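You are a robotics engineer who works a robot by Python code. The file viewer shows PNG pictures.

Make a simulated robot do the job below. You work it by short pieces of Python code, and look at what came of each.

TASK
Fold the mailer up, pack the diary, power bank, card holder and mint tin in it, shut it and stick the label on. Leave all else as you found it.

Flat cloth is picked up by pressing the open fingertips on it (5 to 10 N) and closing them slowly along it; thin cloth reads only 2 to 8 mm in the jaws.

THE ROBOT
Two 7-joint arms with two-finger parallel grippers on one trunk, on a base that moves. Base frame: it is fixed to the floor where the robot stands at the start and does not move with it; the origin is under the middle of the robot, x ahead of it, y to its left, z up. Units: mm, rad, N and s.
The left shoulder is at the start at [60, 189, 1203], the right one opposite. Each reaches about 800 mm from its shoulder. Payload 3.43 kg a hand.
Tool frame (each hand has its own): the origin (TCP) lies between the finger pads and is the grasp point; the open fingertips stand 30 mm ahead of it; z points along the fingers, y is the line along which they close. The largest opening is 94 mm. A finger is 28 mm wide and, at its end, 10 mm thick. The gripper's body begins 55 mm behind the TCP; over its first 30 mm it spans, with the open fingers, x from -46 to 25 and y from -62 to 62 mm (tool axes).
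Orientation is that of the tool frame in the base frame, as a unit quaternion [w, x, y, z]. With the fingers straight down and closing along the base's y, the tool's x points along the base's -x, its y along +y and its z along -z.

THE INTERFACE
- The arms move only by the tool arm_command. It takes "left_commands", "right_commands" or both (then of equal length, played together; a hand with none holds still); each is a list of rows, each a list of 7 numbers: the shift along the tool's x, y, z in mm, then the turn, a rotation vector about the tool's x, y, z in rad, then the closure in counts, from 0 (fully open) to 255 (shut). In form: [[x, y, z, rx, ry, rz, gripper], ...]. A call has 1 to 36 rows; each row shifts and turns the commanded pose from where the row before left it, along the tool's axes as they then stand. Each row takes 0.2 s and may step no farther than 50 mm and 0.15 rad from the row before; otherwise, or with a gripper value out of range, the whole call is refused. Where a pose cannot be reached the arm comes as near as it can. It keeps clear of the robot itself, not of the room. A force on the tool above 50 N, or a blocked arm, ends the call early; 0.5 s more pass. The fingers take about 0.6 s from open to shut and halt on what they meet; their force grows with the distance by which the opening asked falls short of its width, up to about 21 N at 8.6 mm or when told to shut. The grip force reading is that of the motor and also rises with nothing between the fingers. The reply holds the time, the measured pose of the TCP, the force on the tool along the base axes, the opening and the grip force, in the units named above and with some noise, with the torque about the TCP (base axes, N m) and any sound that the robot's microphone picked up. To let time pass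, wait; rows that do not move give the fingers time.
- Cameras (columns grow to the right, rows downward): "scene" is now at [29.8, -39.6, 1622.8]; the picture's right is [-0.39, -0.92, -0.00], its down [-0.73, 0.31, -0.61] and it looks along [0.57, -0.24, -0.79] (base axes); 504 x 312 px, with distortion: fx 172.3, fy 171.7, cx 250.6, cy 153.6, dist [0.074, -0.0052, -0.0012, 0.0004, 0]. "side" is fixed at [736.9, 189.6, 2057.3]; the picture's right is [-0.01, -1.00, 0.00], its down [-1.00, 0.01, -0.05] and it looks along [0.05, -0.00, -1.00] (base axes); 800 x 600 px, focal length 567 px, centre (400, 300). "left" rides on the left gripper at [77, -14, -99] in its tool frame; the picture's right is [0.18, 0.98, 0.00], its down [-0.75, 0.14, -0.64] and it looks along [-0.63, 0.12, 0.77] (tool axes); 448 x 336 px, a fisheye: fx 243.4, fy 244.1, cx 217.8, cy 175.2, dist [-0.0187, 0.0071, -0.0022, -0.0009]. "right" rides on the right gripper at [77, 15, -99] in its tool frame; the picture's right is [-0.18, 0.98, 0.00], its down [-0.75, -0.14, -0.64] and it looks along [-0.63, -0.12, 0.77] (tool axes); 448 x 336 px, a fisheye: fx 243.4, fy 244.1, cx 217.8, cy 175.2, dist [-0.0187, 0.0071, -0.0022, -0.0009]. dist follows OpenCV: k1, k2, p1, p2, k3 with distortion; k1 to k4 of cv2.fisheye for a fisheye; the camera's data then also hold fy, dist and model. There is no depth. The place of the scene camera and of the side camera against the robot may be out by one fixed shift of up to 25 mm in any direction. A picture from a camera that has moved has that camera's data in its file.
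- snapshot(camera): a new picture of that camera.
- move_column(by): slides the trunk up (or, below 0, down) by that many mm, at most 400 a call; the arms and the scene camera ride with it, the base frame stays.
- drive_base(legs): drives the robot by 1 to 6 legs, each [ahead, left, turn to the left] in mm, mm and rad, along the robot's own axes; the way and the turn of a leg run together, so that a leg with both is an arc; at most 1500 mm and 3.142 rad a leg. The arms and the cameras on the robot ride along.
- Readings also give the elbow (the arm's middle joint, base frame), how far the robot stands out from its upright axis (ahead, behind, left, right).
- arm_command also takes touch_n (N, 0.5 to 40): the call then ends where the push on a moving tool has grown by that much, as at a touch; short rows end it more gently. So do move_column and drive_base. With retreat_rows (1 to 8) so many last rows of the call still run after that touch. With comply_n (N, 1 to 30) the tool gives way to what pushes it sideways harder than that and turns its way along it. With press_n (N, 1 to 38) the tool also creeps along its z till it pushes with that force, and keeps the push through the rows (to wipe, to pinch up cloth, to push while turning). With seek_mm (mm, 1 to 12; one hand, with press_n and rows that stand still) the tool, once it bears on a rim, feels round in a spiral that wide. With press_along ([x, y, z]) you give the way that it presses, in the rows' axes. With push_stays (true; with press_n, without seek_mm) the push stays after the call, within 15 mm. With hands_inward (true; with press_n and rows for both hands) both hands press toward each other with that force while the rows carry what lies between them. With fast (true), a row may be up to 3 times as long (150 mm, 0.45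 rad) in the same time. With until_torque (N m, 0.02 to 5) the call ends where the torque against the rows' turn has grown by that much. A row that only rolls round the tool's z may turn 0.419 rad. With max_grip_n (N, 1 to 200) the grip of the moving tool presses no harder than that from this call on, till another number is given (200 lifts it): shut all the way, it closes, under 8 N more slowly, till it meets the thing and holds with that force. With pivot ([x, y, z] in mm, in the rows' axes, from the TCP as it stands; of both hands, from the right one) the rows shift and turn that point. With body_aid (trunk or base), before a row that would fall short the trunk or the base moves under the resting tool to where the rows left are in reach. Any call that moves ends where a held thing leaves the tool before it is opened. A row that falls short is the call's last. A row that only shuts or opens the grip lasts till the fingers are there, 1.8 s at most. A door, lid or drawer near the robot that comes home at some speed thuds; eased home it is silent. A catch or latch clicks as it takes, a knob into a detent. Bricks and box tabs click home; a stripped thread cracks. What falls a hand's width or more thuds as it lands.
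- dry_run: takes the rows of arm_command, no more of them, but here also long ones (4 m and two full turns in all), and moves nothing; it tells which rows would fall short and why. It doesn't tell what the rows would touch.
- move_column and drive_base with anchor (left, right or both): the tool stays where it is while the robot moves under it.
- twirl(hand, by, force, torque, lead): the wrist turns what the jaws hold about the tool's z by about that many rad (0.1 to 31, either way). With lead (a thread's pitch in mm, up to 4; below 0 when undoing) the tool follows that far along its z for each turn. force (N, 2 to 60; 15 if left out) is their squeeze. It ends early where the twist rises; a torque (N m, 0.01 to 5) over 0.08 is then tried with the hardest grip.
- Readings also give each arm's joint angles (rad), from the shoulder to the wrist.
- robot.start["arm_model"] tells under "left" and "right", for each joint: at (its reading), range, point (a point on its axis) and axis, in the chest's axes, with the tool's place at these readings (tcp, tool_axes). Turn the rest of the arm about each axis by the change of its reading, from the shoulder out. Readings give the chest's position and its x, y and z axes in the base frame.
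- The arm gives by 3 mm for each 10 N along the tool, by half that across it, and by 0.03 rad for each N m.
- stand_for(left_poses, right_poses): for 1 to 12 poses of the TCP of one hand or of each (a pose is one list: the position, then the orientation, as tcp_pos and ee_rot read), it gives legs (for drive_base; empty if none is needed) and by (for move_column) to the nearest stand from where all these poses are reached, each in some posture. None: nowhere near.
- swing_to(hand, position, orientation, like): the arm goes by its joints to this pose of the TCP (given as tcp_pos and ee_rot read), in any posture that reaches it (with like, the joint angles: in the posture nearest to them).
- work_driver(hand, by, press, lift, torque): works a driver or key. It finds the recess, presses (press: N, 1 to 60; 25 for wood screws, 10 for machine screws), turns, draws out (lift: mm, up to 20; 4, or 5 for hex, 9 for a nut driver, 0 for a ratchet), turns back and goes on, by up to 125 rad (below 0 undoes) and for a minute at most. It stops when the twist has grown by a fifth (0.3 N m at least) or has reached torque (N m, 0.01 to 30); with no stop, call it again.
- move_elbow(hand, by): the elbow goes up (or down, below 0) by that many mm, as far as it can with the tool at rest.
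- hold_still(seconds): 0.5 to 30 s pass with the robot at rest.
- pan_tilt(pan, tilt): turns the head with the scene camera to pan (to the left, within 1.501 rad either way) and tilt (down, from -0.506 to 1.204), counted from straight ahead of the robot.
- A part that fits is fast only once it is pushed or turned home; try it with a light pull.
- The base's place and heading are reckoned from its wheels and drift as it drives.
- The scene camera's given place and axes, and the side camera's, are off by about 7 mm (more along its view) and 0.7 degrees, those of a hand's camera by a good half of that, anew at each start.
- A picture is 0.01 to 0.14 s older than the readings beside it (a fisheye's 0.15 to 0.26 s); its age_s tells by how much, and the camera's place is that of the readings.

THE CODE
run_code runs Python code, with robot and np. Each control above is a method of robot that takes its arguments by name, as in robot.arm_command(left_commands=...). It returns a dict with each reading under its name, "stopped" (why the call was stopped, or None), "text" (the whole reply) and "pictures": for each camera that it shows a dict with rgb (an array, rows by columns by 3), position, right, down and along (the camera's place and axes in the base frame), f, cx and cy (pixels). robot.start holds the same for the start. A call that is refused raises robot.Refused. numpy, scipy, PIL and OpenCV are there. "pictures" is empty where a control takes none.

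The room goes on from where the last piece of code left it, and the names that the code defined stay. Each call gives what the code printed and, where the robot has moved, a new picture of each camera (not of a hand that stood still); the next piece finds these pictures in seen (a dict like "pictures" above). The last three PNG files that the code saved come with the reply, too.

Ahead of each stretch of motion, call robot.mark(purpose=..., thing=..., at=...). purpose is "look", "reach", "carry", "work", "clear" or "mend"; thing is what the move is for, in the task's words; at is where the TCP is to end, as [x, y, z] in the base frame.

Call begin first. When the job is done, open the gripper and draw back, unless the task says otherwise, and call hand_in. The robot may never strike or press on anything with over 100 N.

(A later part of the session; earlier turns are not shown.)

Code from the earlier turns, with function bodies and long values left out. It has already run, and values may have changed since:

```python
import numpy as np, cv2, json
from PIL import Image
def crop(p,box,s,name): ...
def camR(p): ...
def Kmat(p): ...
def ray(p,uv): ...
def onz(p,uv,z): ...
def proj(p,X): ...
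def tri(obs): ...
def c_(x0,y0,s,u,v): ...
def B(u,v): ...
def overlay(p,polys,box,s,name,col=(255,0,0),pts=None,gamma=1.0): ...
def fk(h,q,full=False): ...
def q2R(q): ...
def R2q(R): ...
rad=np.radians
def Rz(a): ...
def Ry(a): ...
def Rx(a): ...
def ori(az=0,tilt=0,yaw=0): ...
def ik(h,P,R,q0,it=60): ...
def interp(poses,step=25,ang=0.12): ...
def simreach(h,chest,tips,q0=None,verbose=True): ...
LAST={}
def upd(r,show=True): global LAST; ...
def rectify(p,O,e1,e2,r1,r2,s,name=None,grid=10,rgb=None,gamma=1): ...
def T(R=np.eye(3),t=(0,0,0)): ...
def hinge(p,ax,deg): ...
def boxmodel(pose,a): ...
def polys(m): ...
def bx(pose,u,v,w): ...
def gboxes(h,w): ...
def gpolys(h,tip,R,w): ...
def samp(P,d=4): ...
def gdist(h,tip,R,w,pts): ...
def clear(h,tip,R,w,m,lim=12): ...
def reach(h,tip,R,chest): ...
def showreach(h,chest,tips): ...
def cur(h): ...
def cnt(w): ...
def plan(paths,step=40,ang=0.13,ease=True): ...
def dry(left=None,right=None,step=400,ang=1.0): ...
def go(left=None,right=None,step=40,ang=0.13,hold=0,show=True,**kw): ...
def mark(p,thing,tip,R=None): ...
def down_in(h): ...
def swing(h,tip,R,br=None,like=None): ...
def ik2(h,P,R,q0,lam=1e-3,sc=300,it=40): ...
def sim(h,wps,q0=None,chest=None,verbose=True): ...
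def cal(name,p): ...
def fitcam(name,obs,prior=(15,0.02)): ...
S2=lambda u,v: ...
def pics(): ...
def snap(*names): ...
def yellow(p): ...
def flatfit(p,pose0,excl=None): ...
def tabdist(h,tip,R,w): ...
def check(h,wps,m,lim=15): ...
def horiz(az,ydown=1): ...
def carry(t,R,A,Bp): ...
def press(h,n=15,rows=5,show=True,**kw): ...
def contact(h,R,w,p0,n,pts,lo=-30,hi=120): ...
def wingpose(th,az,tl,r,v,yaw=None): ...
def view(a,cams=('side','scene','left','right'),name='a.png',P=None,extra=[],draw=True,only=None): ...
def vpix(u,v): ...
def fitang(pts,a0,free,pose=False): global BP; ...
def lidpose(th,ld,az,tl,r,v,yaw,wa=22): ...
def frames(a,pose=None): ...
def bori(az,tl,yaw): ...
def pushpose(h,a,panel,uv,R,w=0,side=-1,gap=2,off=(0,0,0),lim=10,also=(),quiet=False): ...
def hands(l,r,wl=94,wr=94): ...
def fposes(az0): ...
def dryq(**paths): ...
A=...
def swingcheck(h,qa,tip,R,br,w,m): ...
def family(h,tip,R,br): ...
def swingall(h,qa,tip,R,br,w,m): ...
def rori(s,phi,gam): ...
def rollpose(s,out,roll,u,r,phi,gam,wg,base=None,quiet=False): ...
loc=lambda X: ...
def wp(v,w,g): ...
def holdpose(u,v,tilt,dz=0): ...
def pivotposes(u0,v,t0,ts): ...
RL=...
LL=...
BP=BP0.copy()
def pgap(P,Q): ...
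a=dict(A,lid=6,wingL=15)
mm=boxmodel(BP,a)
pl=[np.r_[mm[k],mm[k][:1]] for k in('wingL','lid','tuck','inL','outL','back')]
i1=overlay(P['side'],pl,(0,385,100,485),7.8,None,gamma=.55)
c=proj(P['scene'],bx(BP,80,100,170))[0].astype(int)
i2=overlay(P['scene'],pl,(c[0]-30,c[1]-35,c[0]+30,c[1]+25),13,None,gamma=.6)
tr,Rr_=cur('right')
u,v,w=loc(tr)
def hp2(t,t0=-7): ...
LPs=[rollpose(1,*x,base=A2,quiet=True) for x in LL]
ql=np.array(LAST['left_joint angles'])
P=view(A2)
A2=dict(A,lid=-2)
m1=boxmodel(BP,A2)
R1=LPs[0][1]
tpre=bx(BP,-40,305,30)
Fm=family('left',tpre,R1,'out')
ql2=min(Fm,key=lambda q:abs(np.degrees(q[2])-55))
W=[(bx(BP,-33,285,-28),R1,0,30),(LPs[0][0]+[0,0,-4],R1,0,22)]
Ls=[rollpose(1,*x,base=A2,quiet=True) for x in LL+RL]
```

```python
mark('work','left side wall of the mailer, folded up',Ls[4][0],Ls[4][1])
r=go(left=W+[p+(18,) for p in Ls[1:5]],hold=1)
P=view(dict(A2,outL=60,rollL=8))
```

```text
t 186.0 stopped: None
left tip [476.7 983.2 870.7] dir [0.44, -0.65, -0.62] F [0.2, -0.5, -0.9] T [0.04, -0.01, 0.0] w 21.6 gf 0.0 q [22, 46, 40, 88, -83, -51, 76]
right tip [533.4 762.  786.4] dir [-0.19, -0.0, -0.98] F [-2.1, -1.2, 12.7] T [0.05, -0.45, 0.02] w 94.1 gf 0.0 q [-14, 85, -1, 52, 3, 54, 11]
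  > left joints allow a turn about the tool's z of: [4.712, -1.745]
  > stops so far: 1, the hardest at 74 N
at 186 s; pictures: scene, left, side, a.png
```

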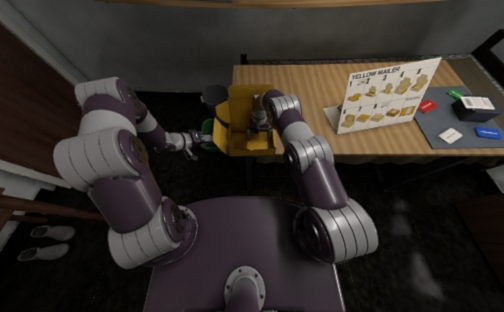

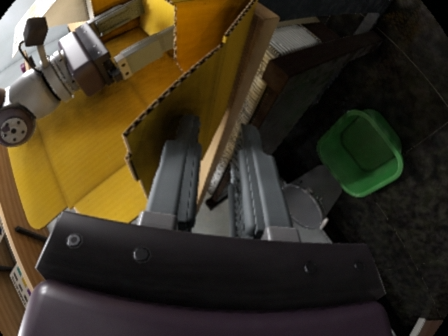

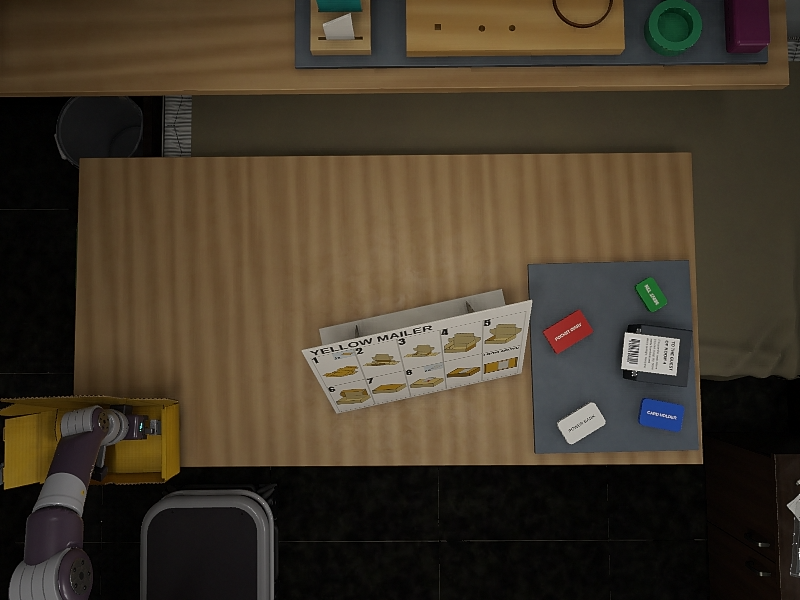

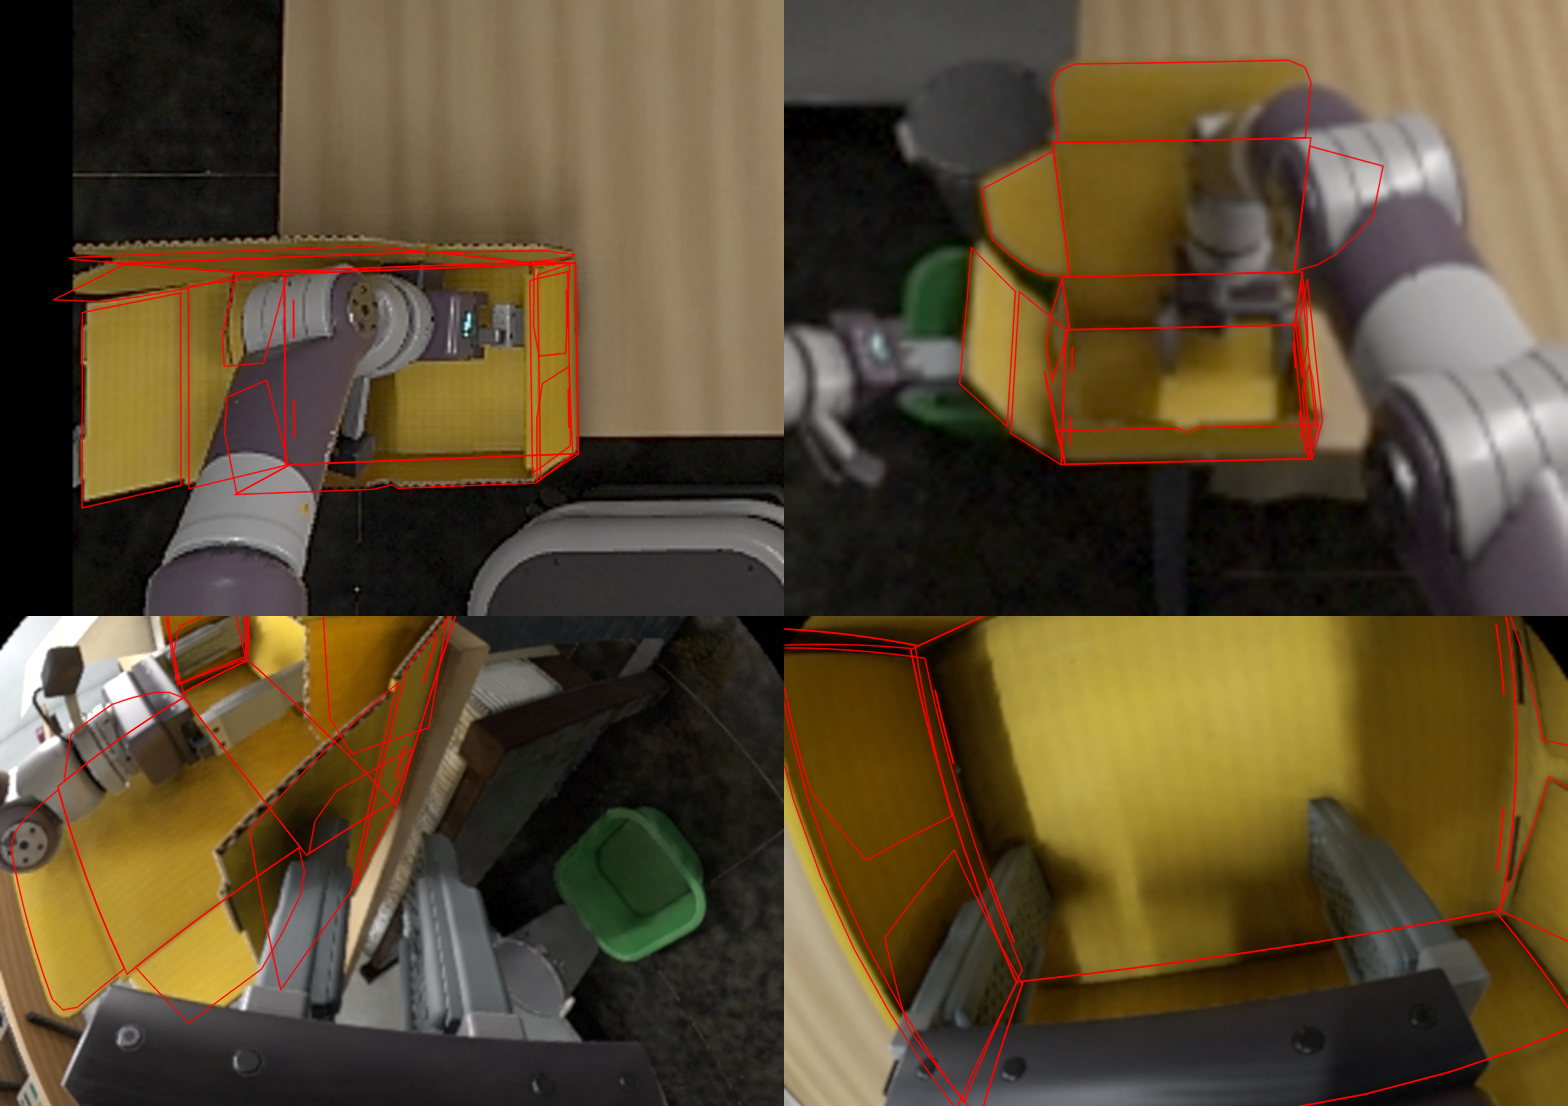

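```python
BP[1]+=1.0
Ls=[rollpose(1,*x,base=A2,quiet=True) for x in LL+RL]
tr,Rr_=cur('right');u,v,w=loc(tr);t0=-np.degrees(np.arcsin(-(Rz(BP[3]).T@Rr_[:,2])[0]));print(u,v,w,t0)
hb=hp2(-6,t0);hb=(hb[0]+[0,0,-0.8],hb[1],94);h0=(tr,Rr_,94)
mark('work','left side wall of the mailer, folded up and rolled over',Ls[7][0],Ls[7][1])
r=go(left=[Ls[5]+(10,),Ls[6]+(10,),Ls[7]+(5,)],right=[h0,h0,hb],hold=2)
A2.update(lid=6)
P=view(dict(A2,outL=90,rollL=32,earfL=90,earbL=90))
```

```text
28.6 -37.8 3.4 -11.021961583034127
t 188.6 stopped: None
left tip [486.  926.6 878.3] dir [0.45, -0.54, -0.71] F [-1.2, 3.4, -0.2] T [0.0, -0.02, -0.07] w 55.7 gf 0.1 q [8, 37, 44, 92, -64, -42, 69]
right tip [532.  763.5 784.7] dir [-0.11, -0.0, -0.99] F [1.0, -1.1, 11.5] T [-0.01, -0.23, 0.01] w 94.1 gf 0.0 q [-14, 80, 3, 59, 2, 44, 12]
  > left joints allow a turn about the tool's z of: [4.712, -1.92]
  > right joints allow a turn about the tool's z of: [2.793, -3.142]
  > stops so far: 1, the hardest at 74 N
at 189 s; pictures: scene, right, left, side, a.png
```

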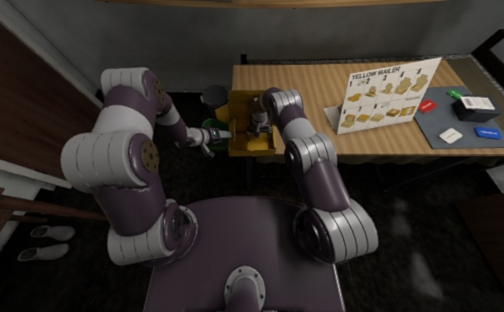

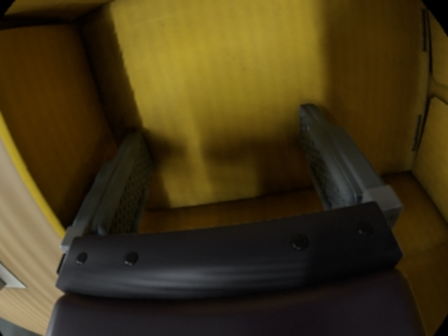

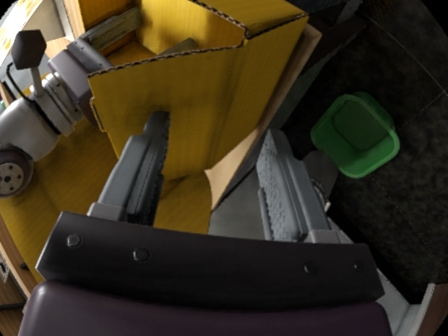

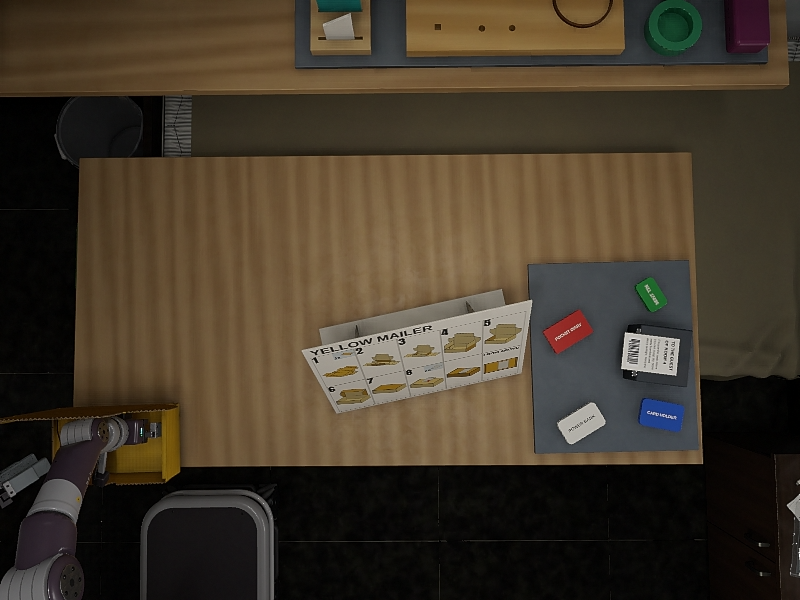

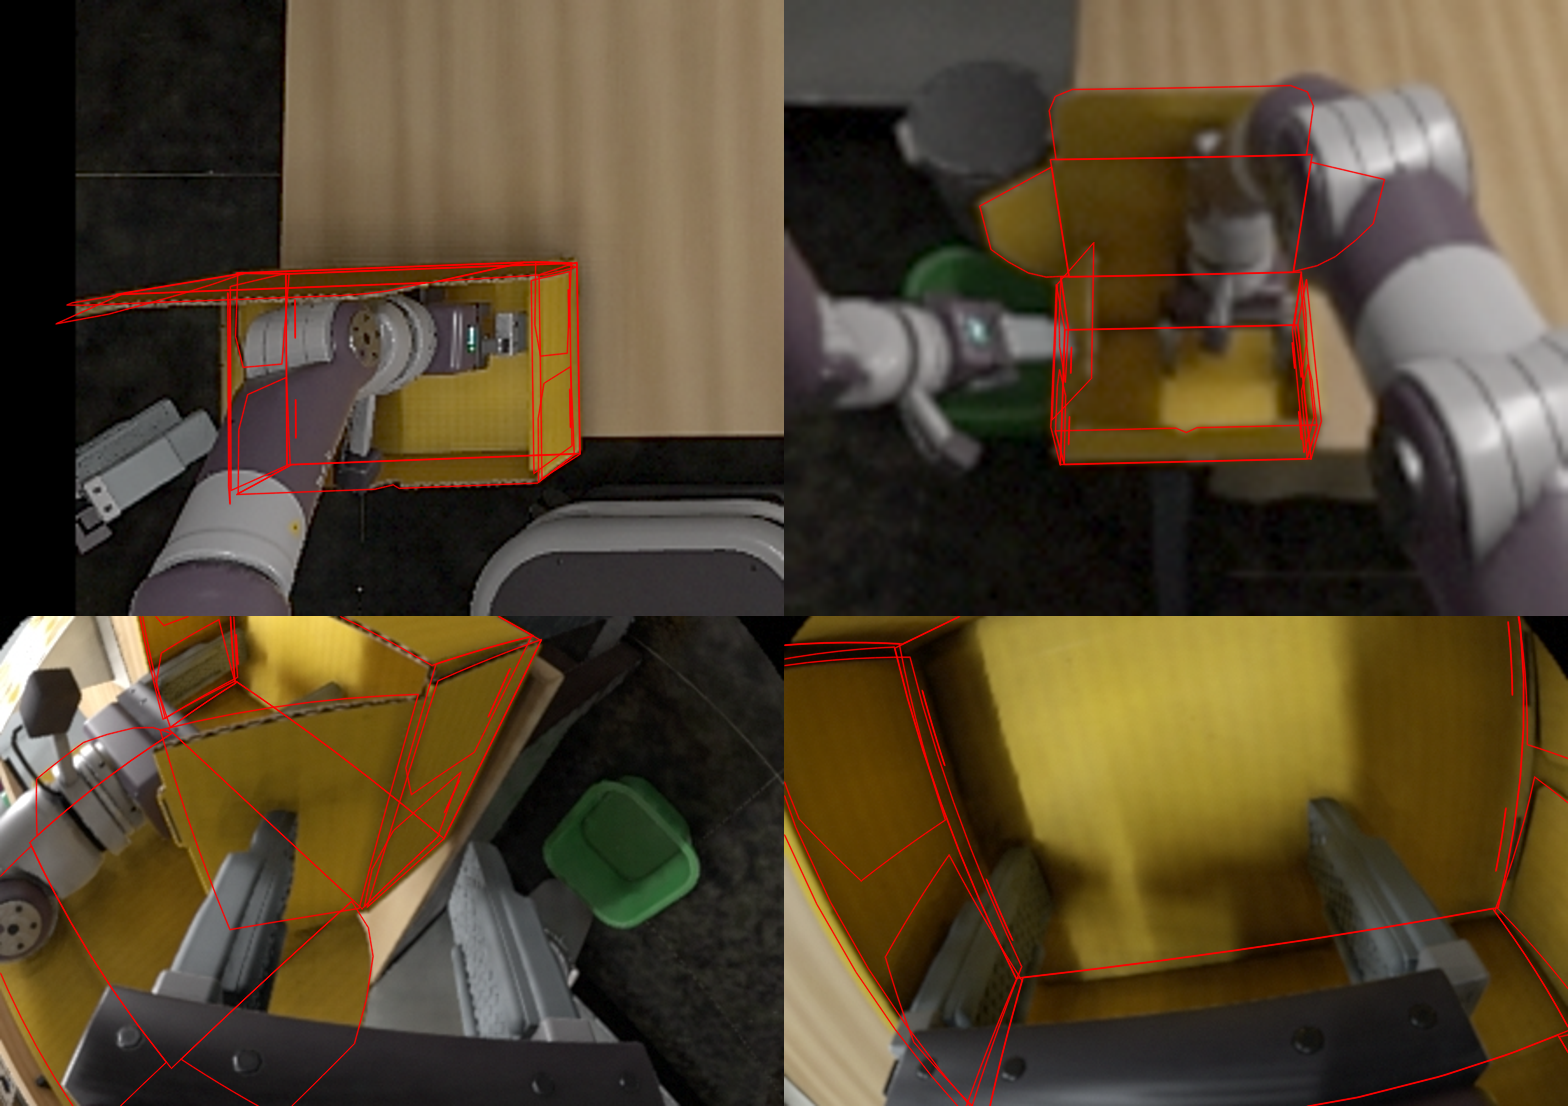

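```python
a=dict(A2,outL=90,rollL=27,earfL=90,earbL=90)
mm=boxmodel(BP,a);pl=[np.r_[mm[k],mm[k][:1]] for k in('floor','inL','outL','back','front','earfL','earbL')]
i1=overlay(P['left'],[],(70,0,330,200),3.2,None,gamma=.7);i2=overlay(P['right'],[],(328,0,448,200),3.2,None,gamma=.55);i3=overlay(P['right'],pl,(328,0,448,200),3.2,None,gamma=.55)
Image.fromarray(np.hstack([i1,i2,i3])).save('b.png')
a=fitang([('floor',2,1505,904),('floor',1,537,637),('inL',1,155,750),('inL',0,422,697),('outL',1,438,684),('front',2,432,668),('outL',2,362,908),('floor',3,579,262),('floor',0,580,453)],a,['rollL','outL','front'],pose=True)
```

```text
{'rollL': 26.2, 'outL': 89.3, 'front': 88.0} pose [503.9 798.5 783.    1.4] res [4.6 1.3 1.3 1.  1.1 1.1 3.1 1.7 0.2]
at 189 s; pictures: b.png
```

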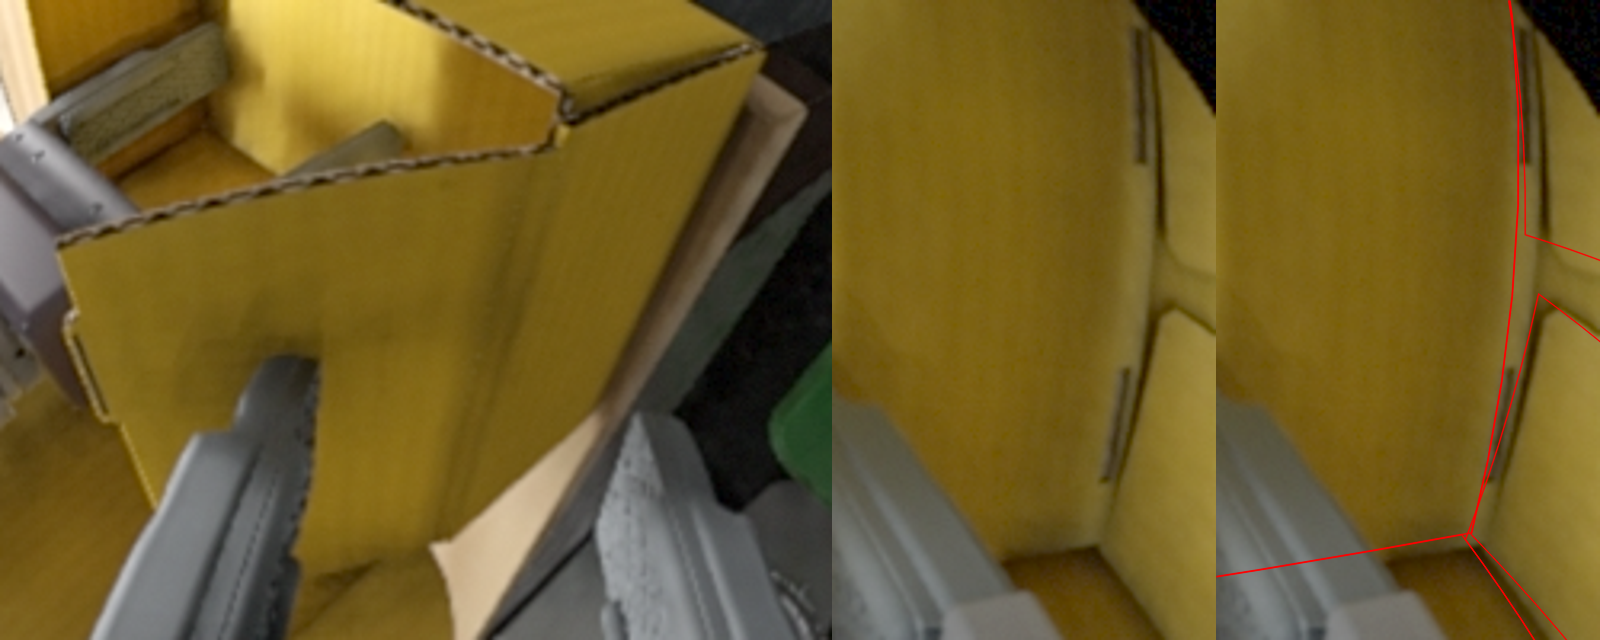

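```python
A2.update(front=88,earfL=90,earbL=90)
Ls=[rollpose(1,*x,base=A2,quiet=i<7) for i,x in enumerate(LL+RL)]
H=cur('right');print([hands(p,H,p[2],94) for p in Ls[8:]])
sim('left',Ls[8:])
mark('work','left inner wall of the mailer, rolled over the ears',Ls[10][0],Ls[10][1])
r=go(left=[p+(4,) for p in Ls[8:11]],touch_n=22,hold=2)
P=view(dict(A2,outL=90,rollL=100))
```

```text
90 32 [-16. 127.  95.] w 56 ['inL/tip- 2'] table/tip+ 75
90 55 [-14. 114.  86.] w 56 ['inL/tip- 2'] table/tip+ 64
90 85 [-12. 105.  74.] w 50 ['inL/tip- 2'] table/tip+ 55
90 100 [ -9. 100.  68.] w 45.0 ['earfL/tip+ 6', 'outL/tip+ 2', 'inL/tip- 2'] table/tip+ 51
90 120 [-3. 98. 56.] w 45.0 ['earfL/tip+ 6', 'outL/tip+ 3', 'inL/tip- 2'] table/tip+ 43
90 140 [ 3. 98. 40.] w 41.0 ['earfL/tip+ 6', 'earbL/tip+ 7', 'outL/tip+ 2', 'inL/tip- 2'] table/tip+ 32
90 155 [  8. 101.  27.] w 34.0 ['earfL/tip+ 6', 'earbL/tip+ 6', 'outL/tip+ 2', 'inL/tip- 2'] table/tip+ 21
90 168 [ 11. 106.  18.] w 22.0 ['earfL/tip+ 5', 'earbL/tip+ 5', 'outL/tip+ 2', 'inL/tip- 1'] table/tip+ 13
[(62.289873653498596, 'tip-'), (52.658209935660516, 'tip-'), (46.95835593340881, 'tip-'), (44.05474465574622, 'tip-'), (42.37757280697223, 'tip-'), (30.34672584278228, 'body'), (29.281668941738193, 'body')]
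   [487, 913, 869] [4, 38, 45, 91, -60, -38, 67] miss 0 margin 50 minj6 38
   [489, 904, 857] [-1, 36, 47, 89, -52, -32, 62] miss 0 margin 48 minj6 32
   [493, 898, 851] [-4, 36, 48, 87, -46, -28, 59] miss 0 margin 47 minj6 28
   [499, 896, 839] [-9, 35, 52, 82, -33, -19, 49] miss 0 margin 43 minj6 19
   [505, 896, 823] [-14, 33, 61, 70, -9, -10, 26] miss 0 margin 34 minj6 10
   [509, 900, 810] [-16, 38, 56, 70, 23, -10, -5] miss 0 margin 32 minj6 8
   [512, 905, 801] [-17, 45, 48, 74, 33, -12, -16] miss 0 margin 43 minj6 11
t 192.1 stopped: None
left tip [491.5 896.8 852. ] dir [0.43, -0.38, -0.82] F [-1.6, 2.7, 1.0] T [0.01, 0.06, 0.02] w 46.6 gf 3.3 q [-5, 36, 47, 88, -46, -28, 59]
right tip [532.  763.5 784.7] dir [-0.11, -0.0, -0.99] F [0.1, 0.5, 12.2] T [-0.06, -0.25, -0.02] w 94.1 gf 0.1 q [-14, 80, 3, 59, 2, 44, 12]
  > left joints allow a turn about the tool's z of: [4.712, -2.094]
  > stops so far: 1, the hardest at 74 N
at 192 s; pictures: scene, left, side, a.png
```

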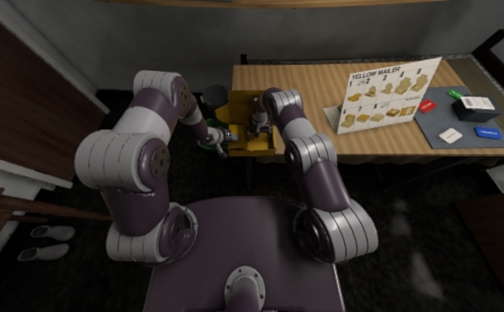

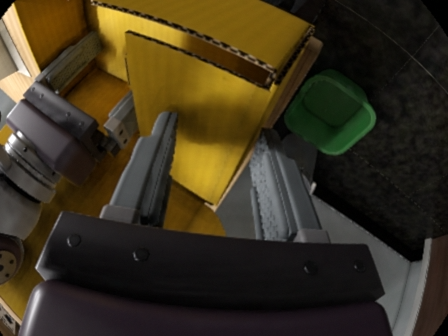

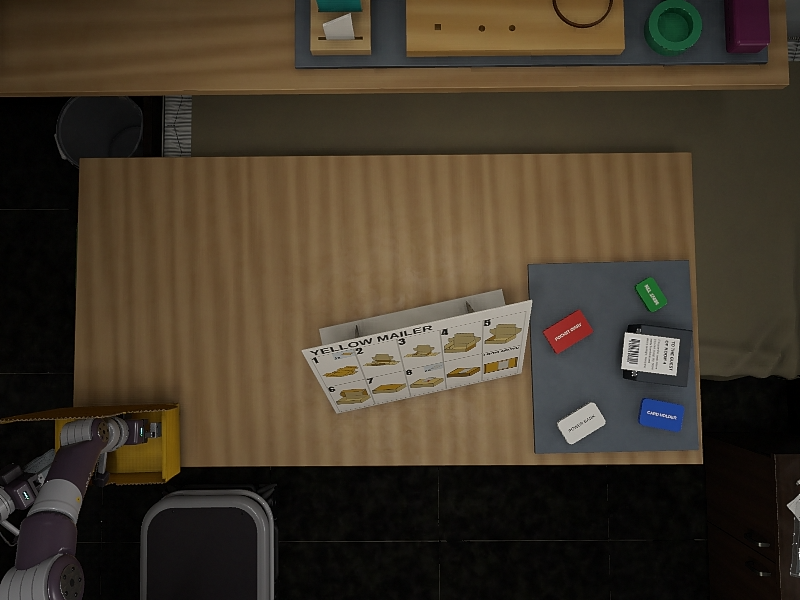

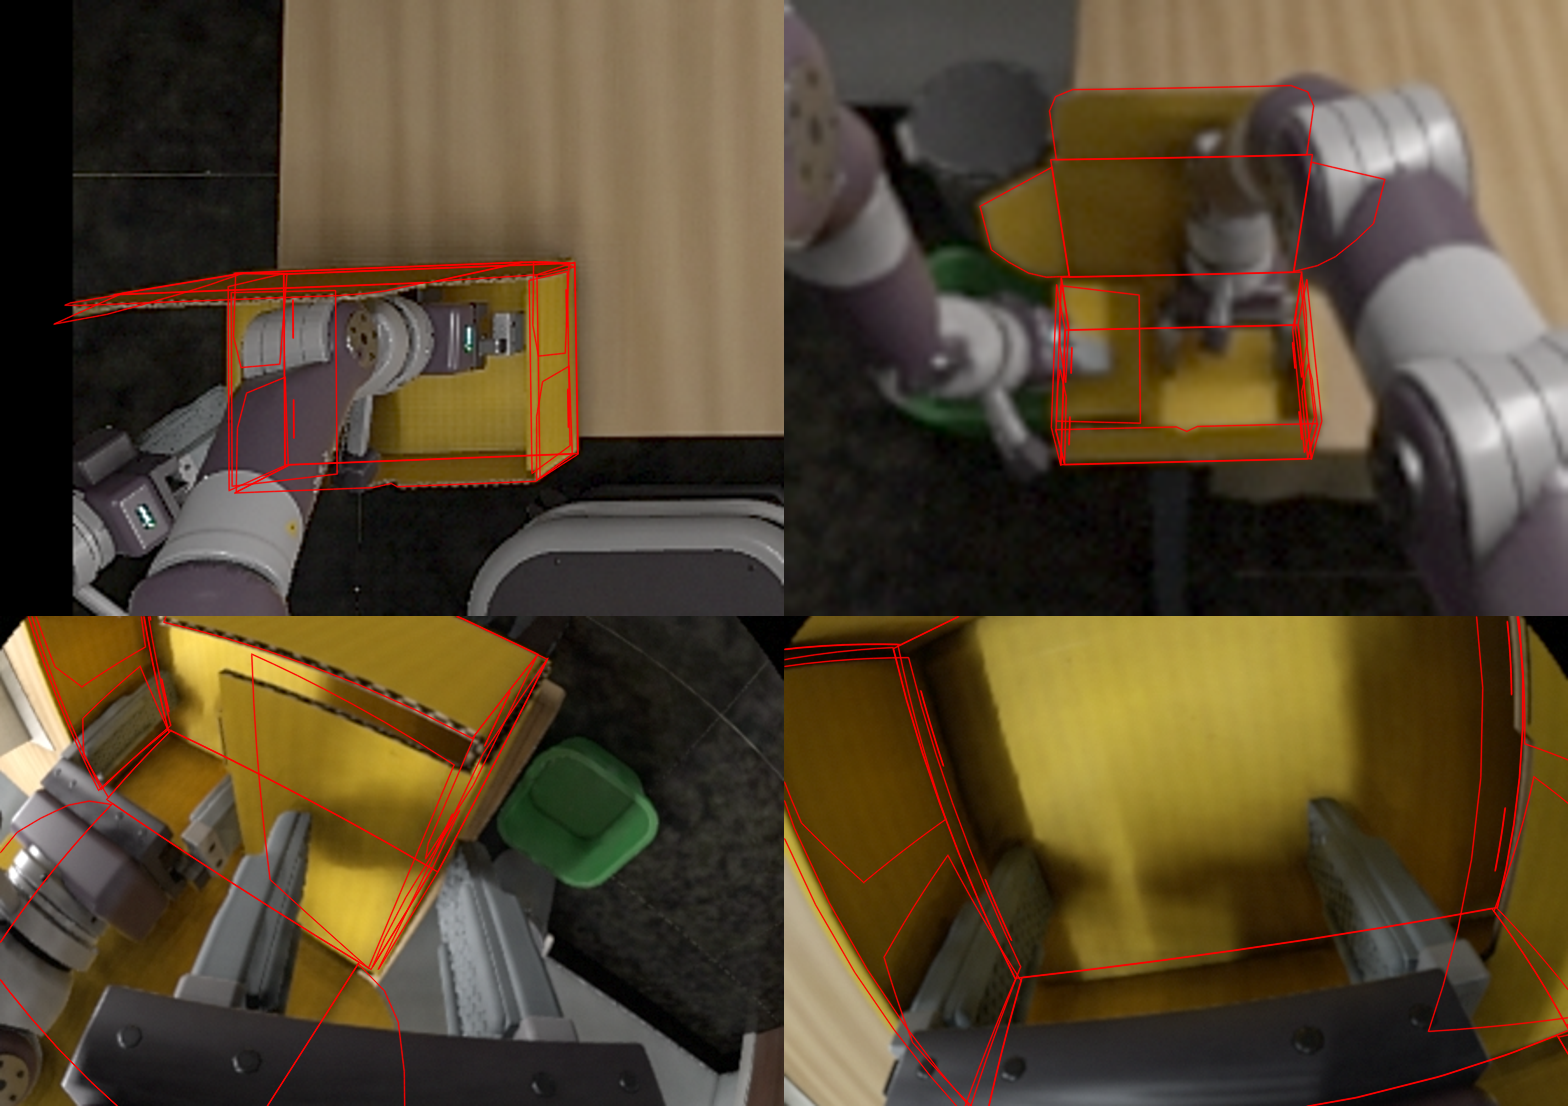

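```python
mark('work','left inner wall of the mailer, rolled down to its slots',Ls[14][0],Ls[14][1])
r=go(left=[p+(4,) for p in Ls[11:15]],touch_n=22,hold=2)
print(loc(cur('left')[0]))
P=view(dict(A2,outL=90,rollL=168))
```

```text
t 196.1 stopped: None
left tip [511.4 904.5 806. ] dir [0.42, -0.02, -0.91] F [-5.1, 5.5, 15.0] T [-0.29, 0.1, -0.06] w 26.2 gf 10.5 q [-16, 44, 47, 75, 30, -12, -13]
right tip [533.1 760.8 783.7] dir [-0.11, -0.0, -0.99] F [3.8, -2.0, 10.6] T [0.01, -0.26, 0.01] w 94.0 gf 0.1 q [-14, 80, 3, 59, 2, 45, 12]
  > left joints allow a turn about the tool's z of: [2.967, -5.236]
  > stops so far: 1, the hardest at 74 N
[ 10.  105.8  23. ]
at 196 s; pictures: scene, left, side, a.png
```

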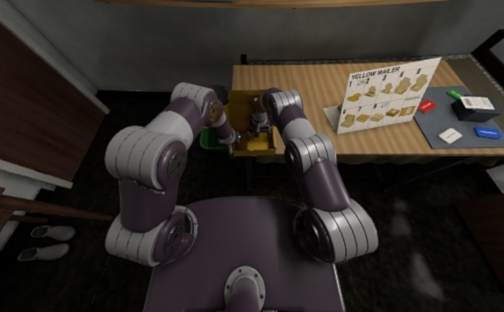

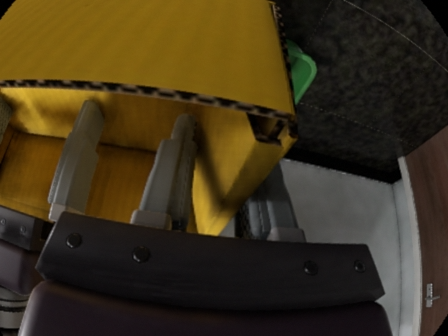

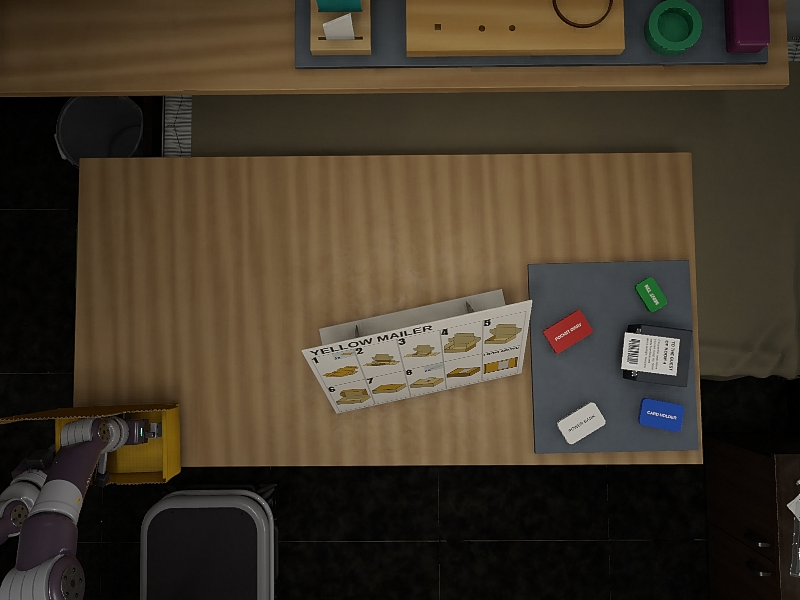

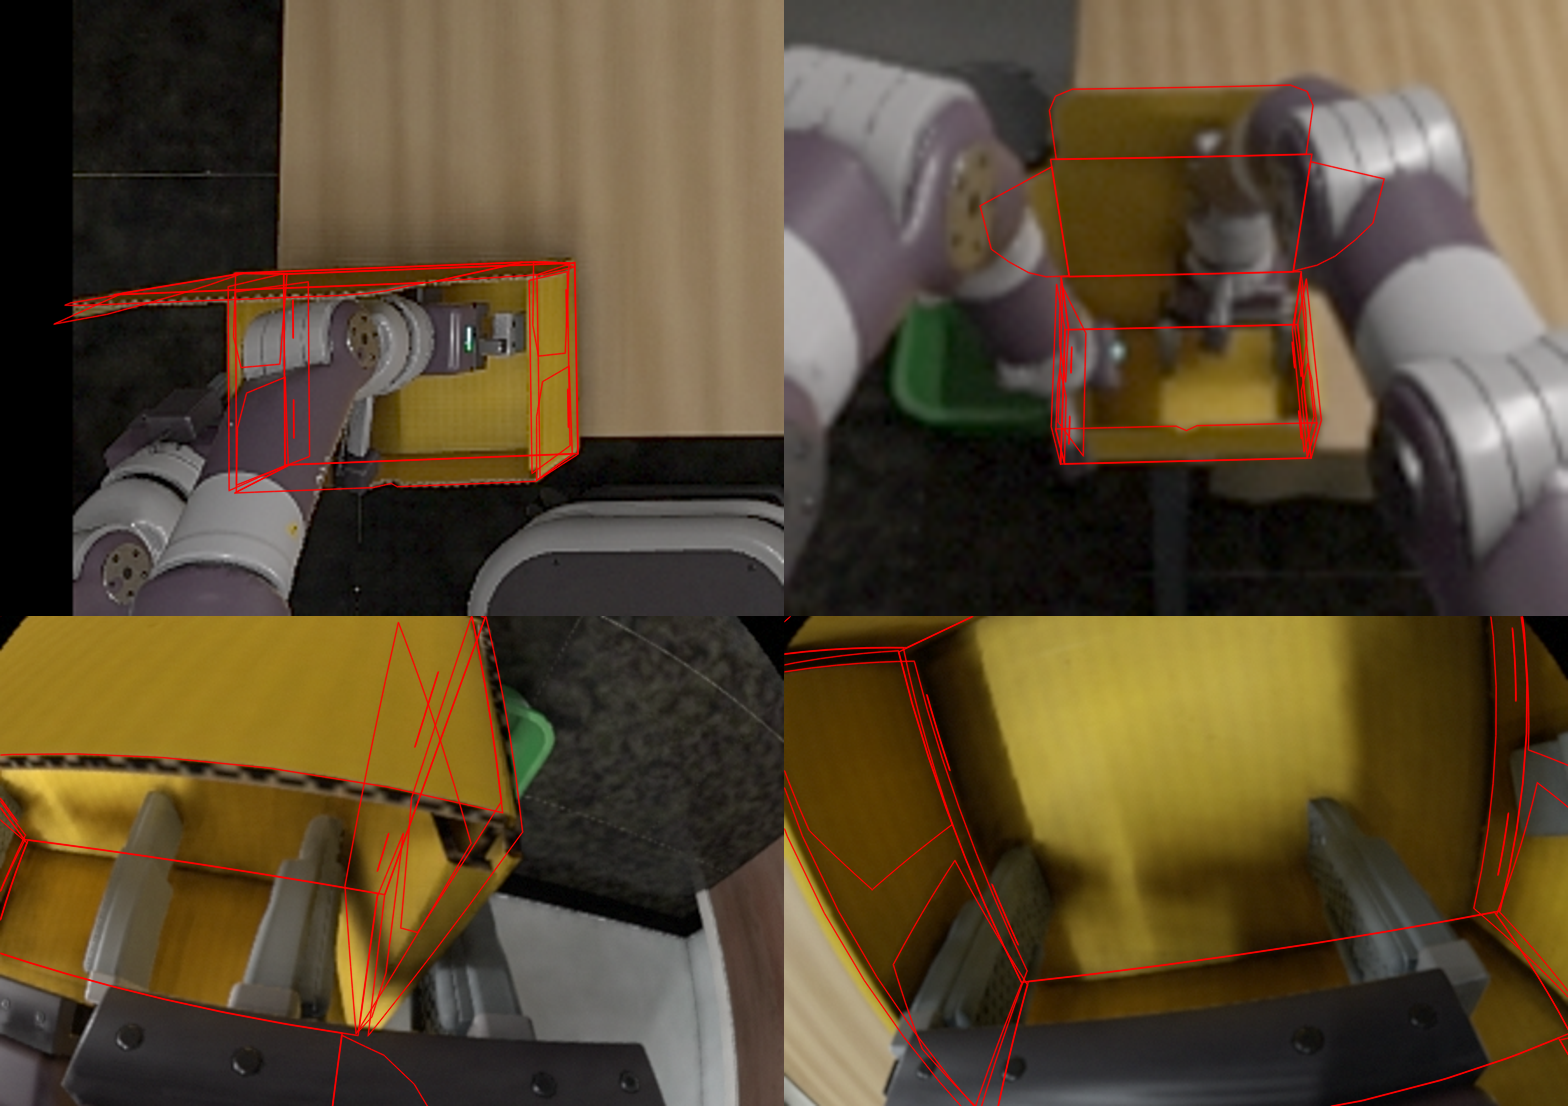

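```python
BP[1]-=1.5
tl,Rl=cur('left');Rv=rori(1,25,0)
W=[(bx(BP,11,108,24),Rv,18,2),(bx(BP,11,110,24),Rv,12,2),(bx(BP,11,111.5,23.5),Rv,6,2),(bx(BP,11,112,23),Rv,0,2)]
mark('work','left inner wall of the mailer, pressed out against the ears',W[-1][0],Rv)
r=go(left=W,touch_n=22,hold=4)
print(loc(cur('left')[0]))
P=snap('left','right');i1=overlay(P['left'],[],(100,0,380,260),2.6,None,gamma=.7);i2=overlay(P['right'],[],(288,0,448,260),2.6,None,gamma=.5)
Image.fromarray(np.hstack([i1,i2])).save('b.png')
```

```text
t 197.9 stopped: None
left tip [513.2 905.7 805.7] dir [0.42, -0.0, -0.91] F [-7.0, -1.2, 16.5] T [-0.93, 0.2, -0.1] w 23.8 gf 20.1 q [-16, 45, 45, 77, 33, -12, -16]
right tip [533.3 760.7 783.7] dir [-0.11, -0.0, -0.99] F [3.1, 0.8, 9.6] T [0.0, -0.27, -0.06] w 94.0 gf 0.0 q [-14, 80, 3, 59, 2, 45, 12]
  > left joints allow a turn about the tool's z of: [2.793, -5.236]
  > stops so far: 1, the hardest at 74 N
[ 11.9 108.4  22.7]
at 198 s; pictures: scene, side, b.png
```

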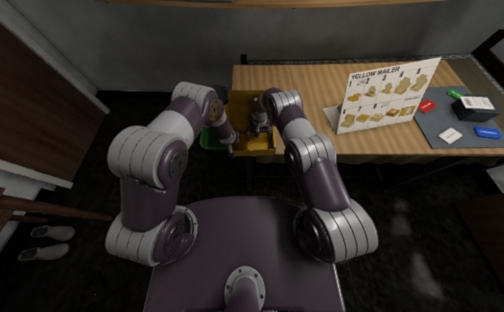

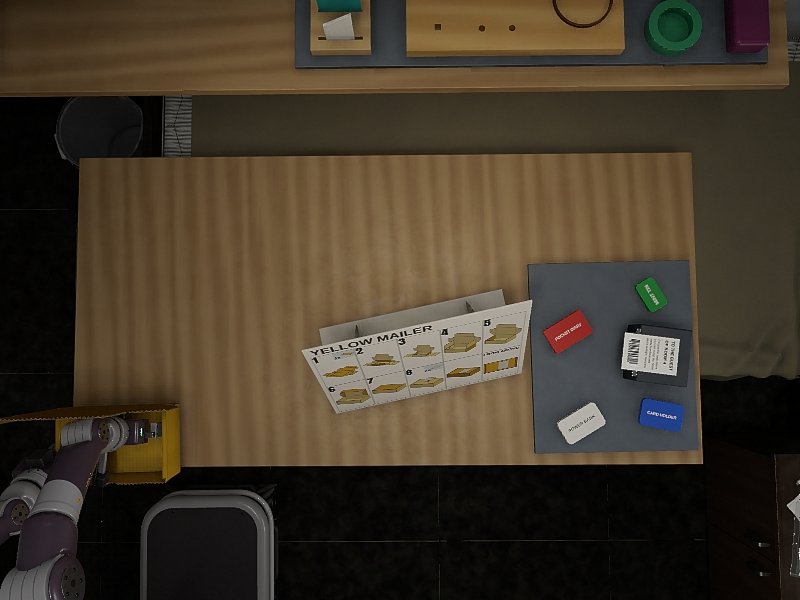

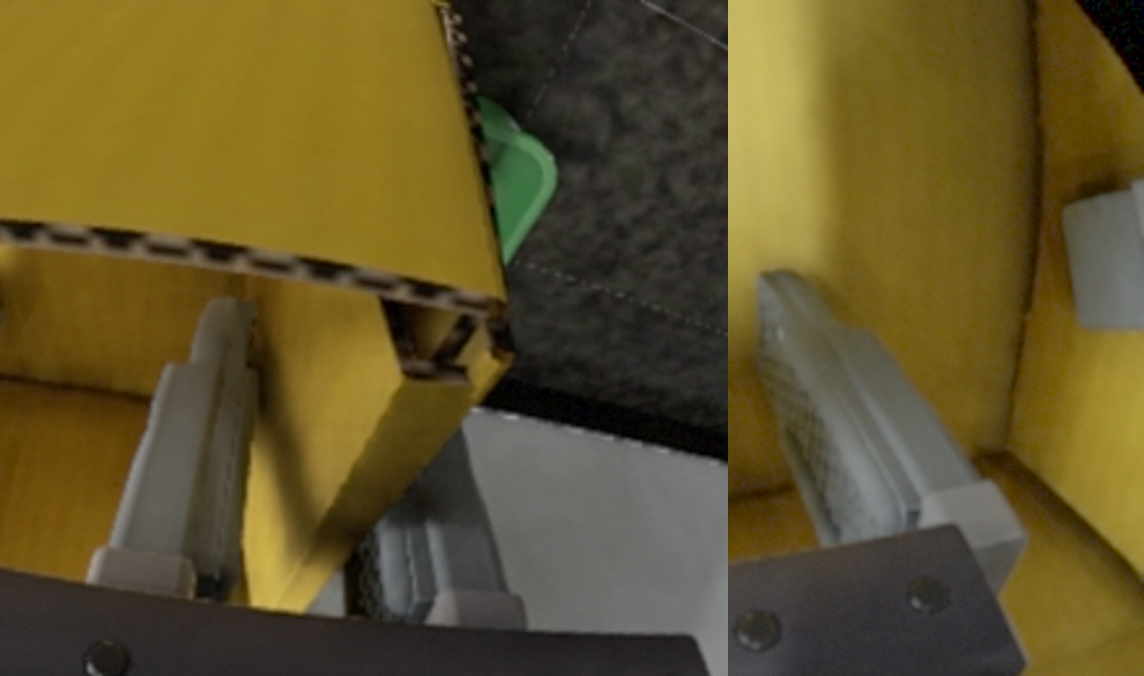

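```python
tl,Rl=cur('left')
r=go(left=[(tl+[-1,2,6],Rl,0,1.5)],hold=3)
print(loc(cur('left')[0]))
def close():
    P=snap('left','right');i1=overlay(P['left'],[],(100,0,380,260),2.6,None,gamma=.7);i2=overlay(P['right'],[],(288,0,448,260),2.6,None,gamma=.5)
    Image.fromarray(np.hstack([i1,i2])).save('b.png')
close()
```

```text
t 199.6 stopped: None
left tip [514.5 912.2 806.1] dir [0.42, 0.01, -0.91] F [-1.0, 3.1, -1.4] T [-0.49, -0.08, -0.05] w 15.4 gf 19.1 q [-16, 45, 44, 78, 34, -13, -17]
right tip [533.3 760.5 783.7] dir [-0.11, -0.0, -0.99] F [1.6, -2.4, 11.4] T [-0.06, -0.21, -0.02] w 93.7 gf 0.1 q [-14, 80, 3, 59, 2, 44, 12]
  > left joints allow a turn about the tool's z of: [2.793, -5.236]
  > stops so far: 1, the hardest at 74 N
[ 13.4 114.9  23.1]
at 200 s; pictures: scene, left, side, b.png
```

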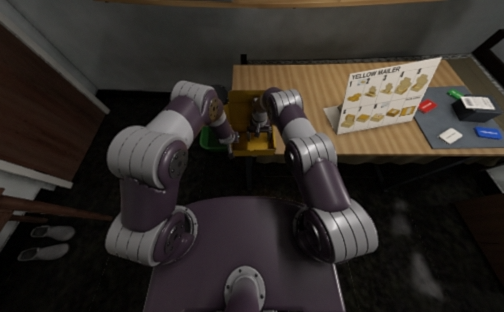

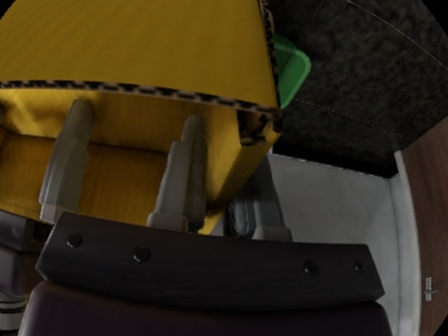

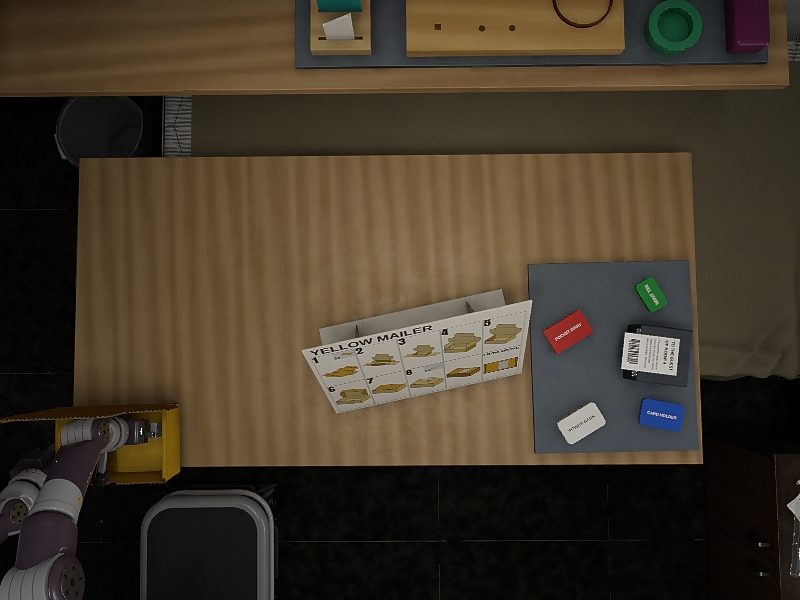

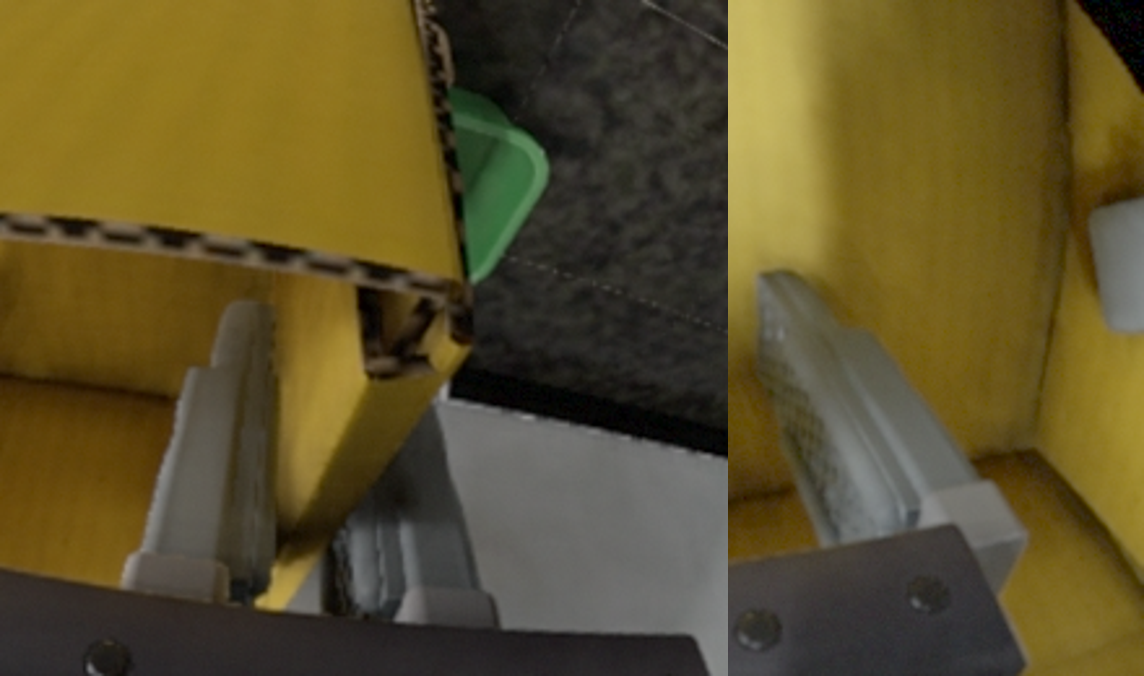

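```python
tl,Rl=cur('left')
mark('work','left inner wall of the mailer, tabs into their slots',tl+[0,0,-16],Rl)
r=go(left=[(tl+[0,0,-16],Rl,0,1.5)],hold=3,max_grip_n=9,touch_n=22)
print(loc(cur('left')[0]));close()
```

```text
t 202.6 stopped: None
left tip [513.8 910.1 795. ] dir [0.43, 0.02, -0.9] F [0.4, 4.9, 9.7] T [-0.25, 0.12, -0.07] w 16.2 gf 7.9 q [-17, 47, 43, 76, 35, -14, -18]
right tip [533.3 760.5 783.7] dir [-0.11, -0.0, -0.99] F [2.0, -1.5, 11.0] T [-0.02, -0.24, -0.06] w 93.7 gf 0.1 q [-14, 80, 3, 59, 2, 44, 12]
  > left joints allow a turn about the tool's z of: [2.793, -5.236]
  > stops so far: 1, the hardest at 74 N
[ 12.6 112.8  12. ]
at 203 s; pictures: scene, left, side, b.png
```

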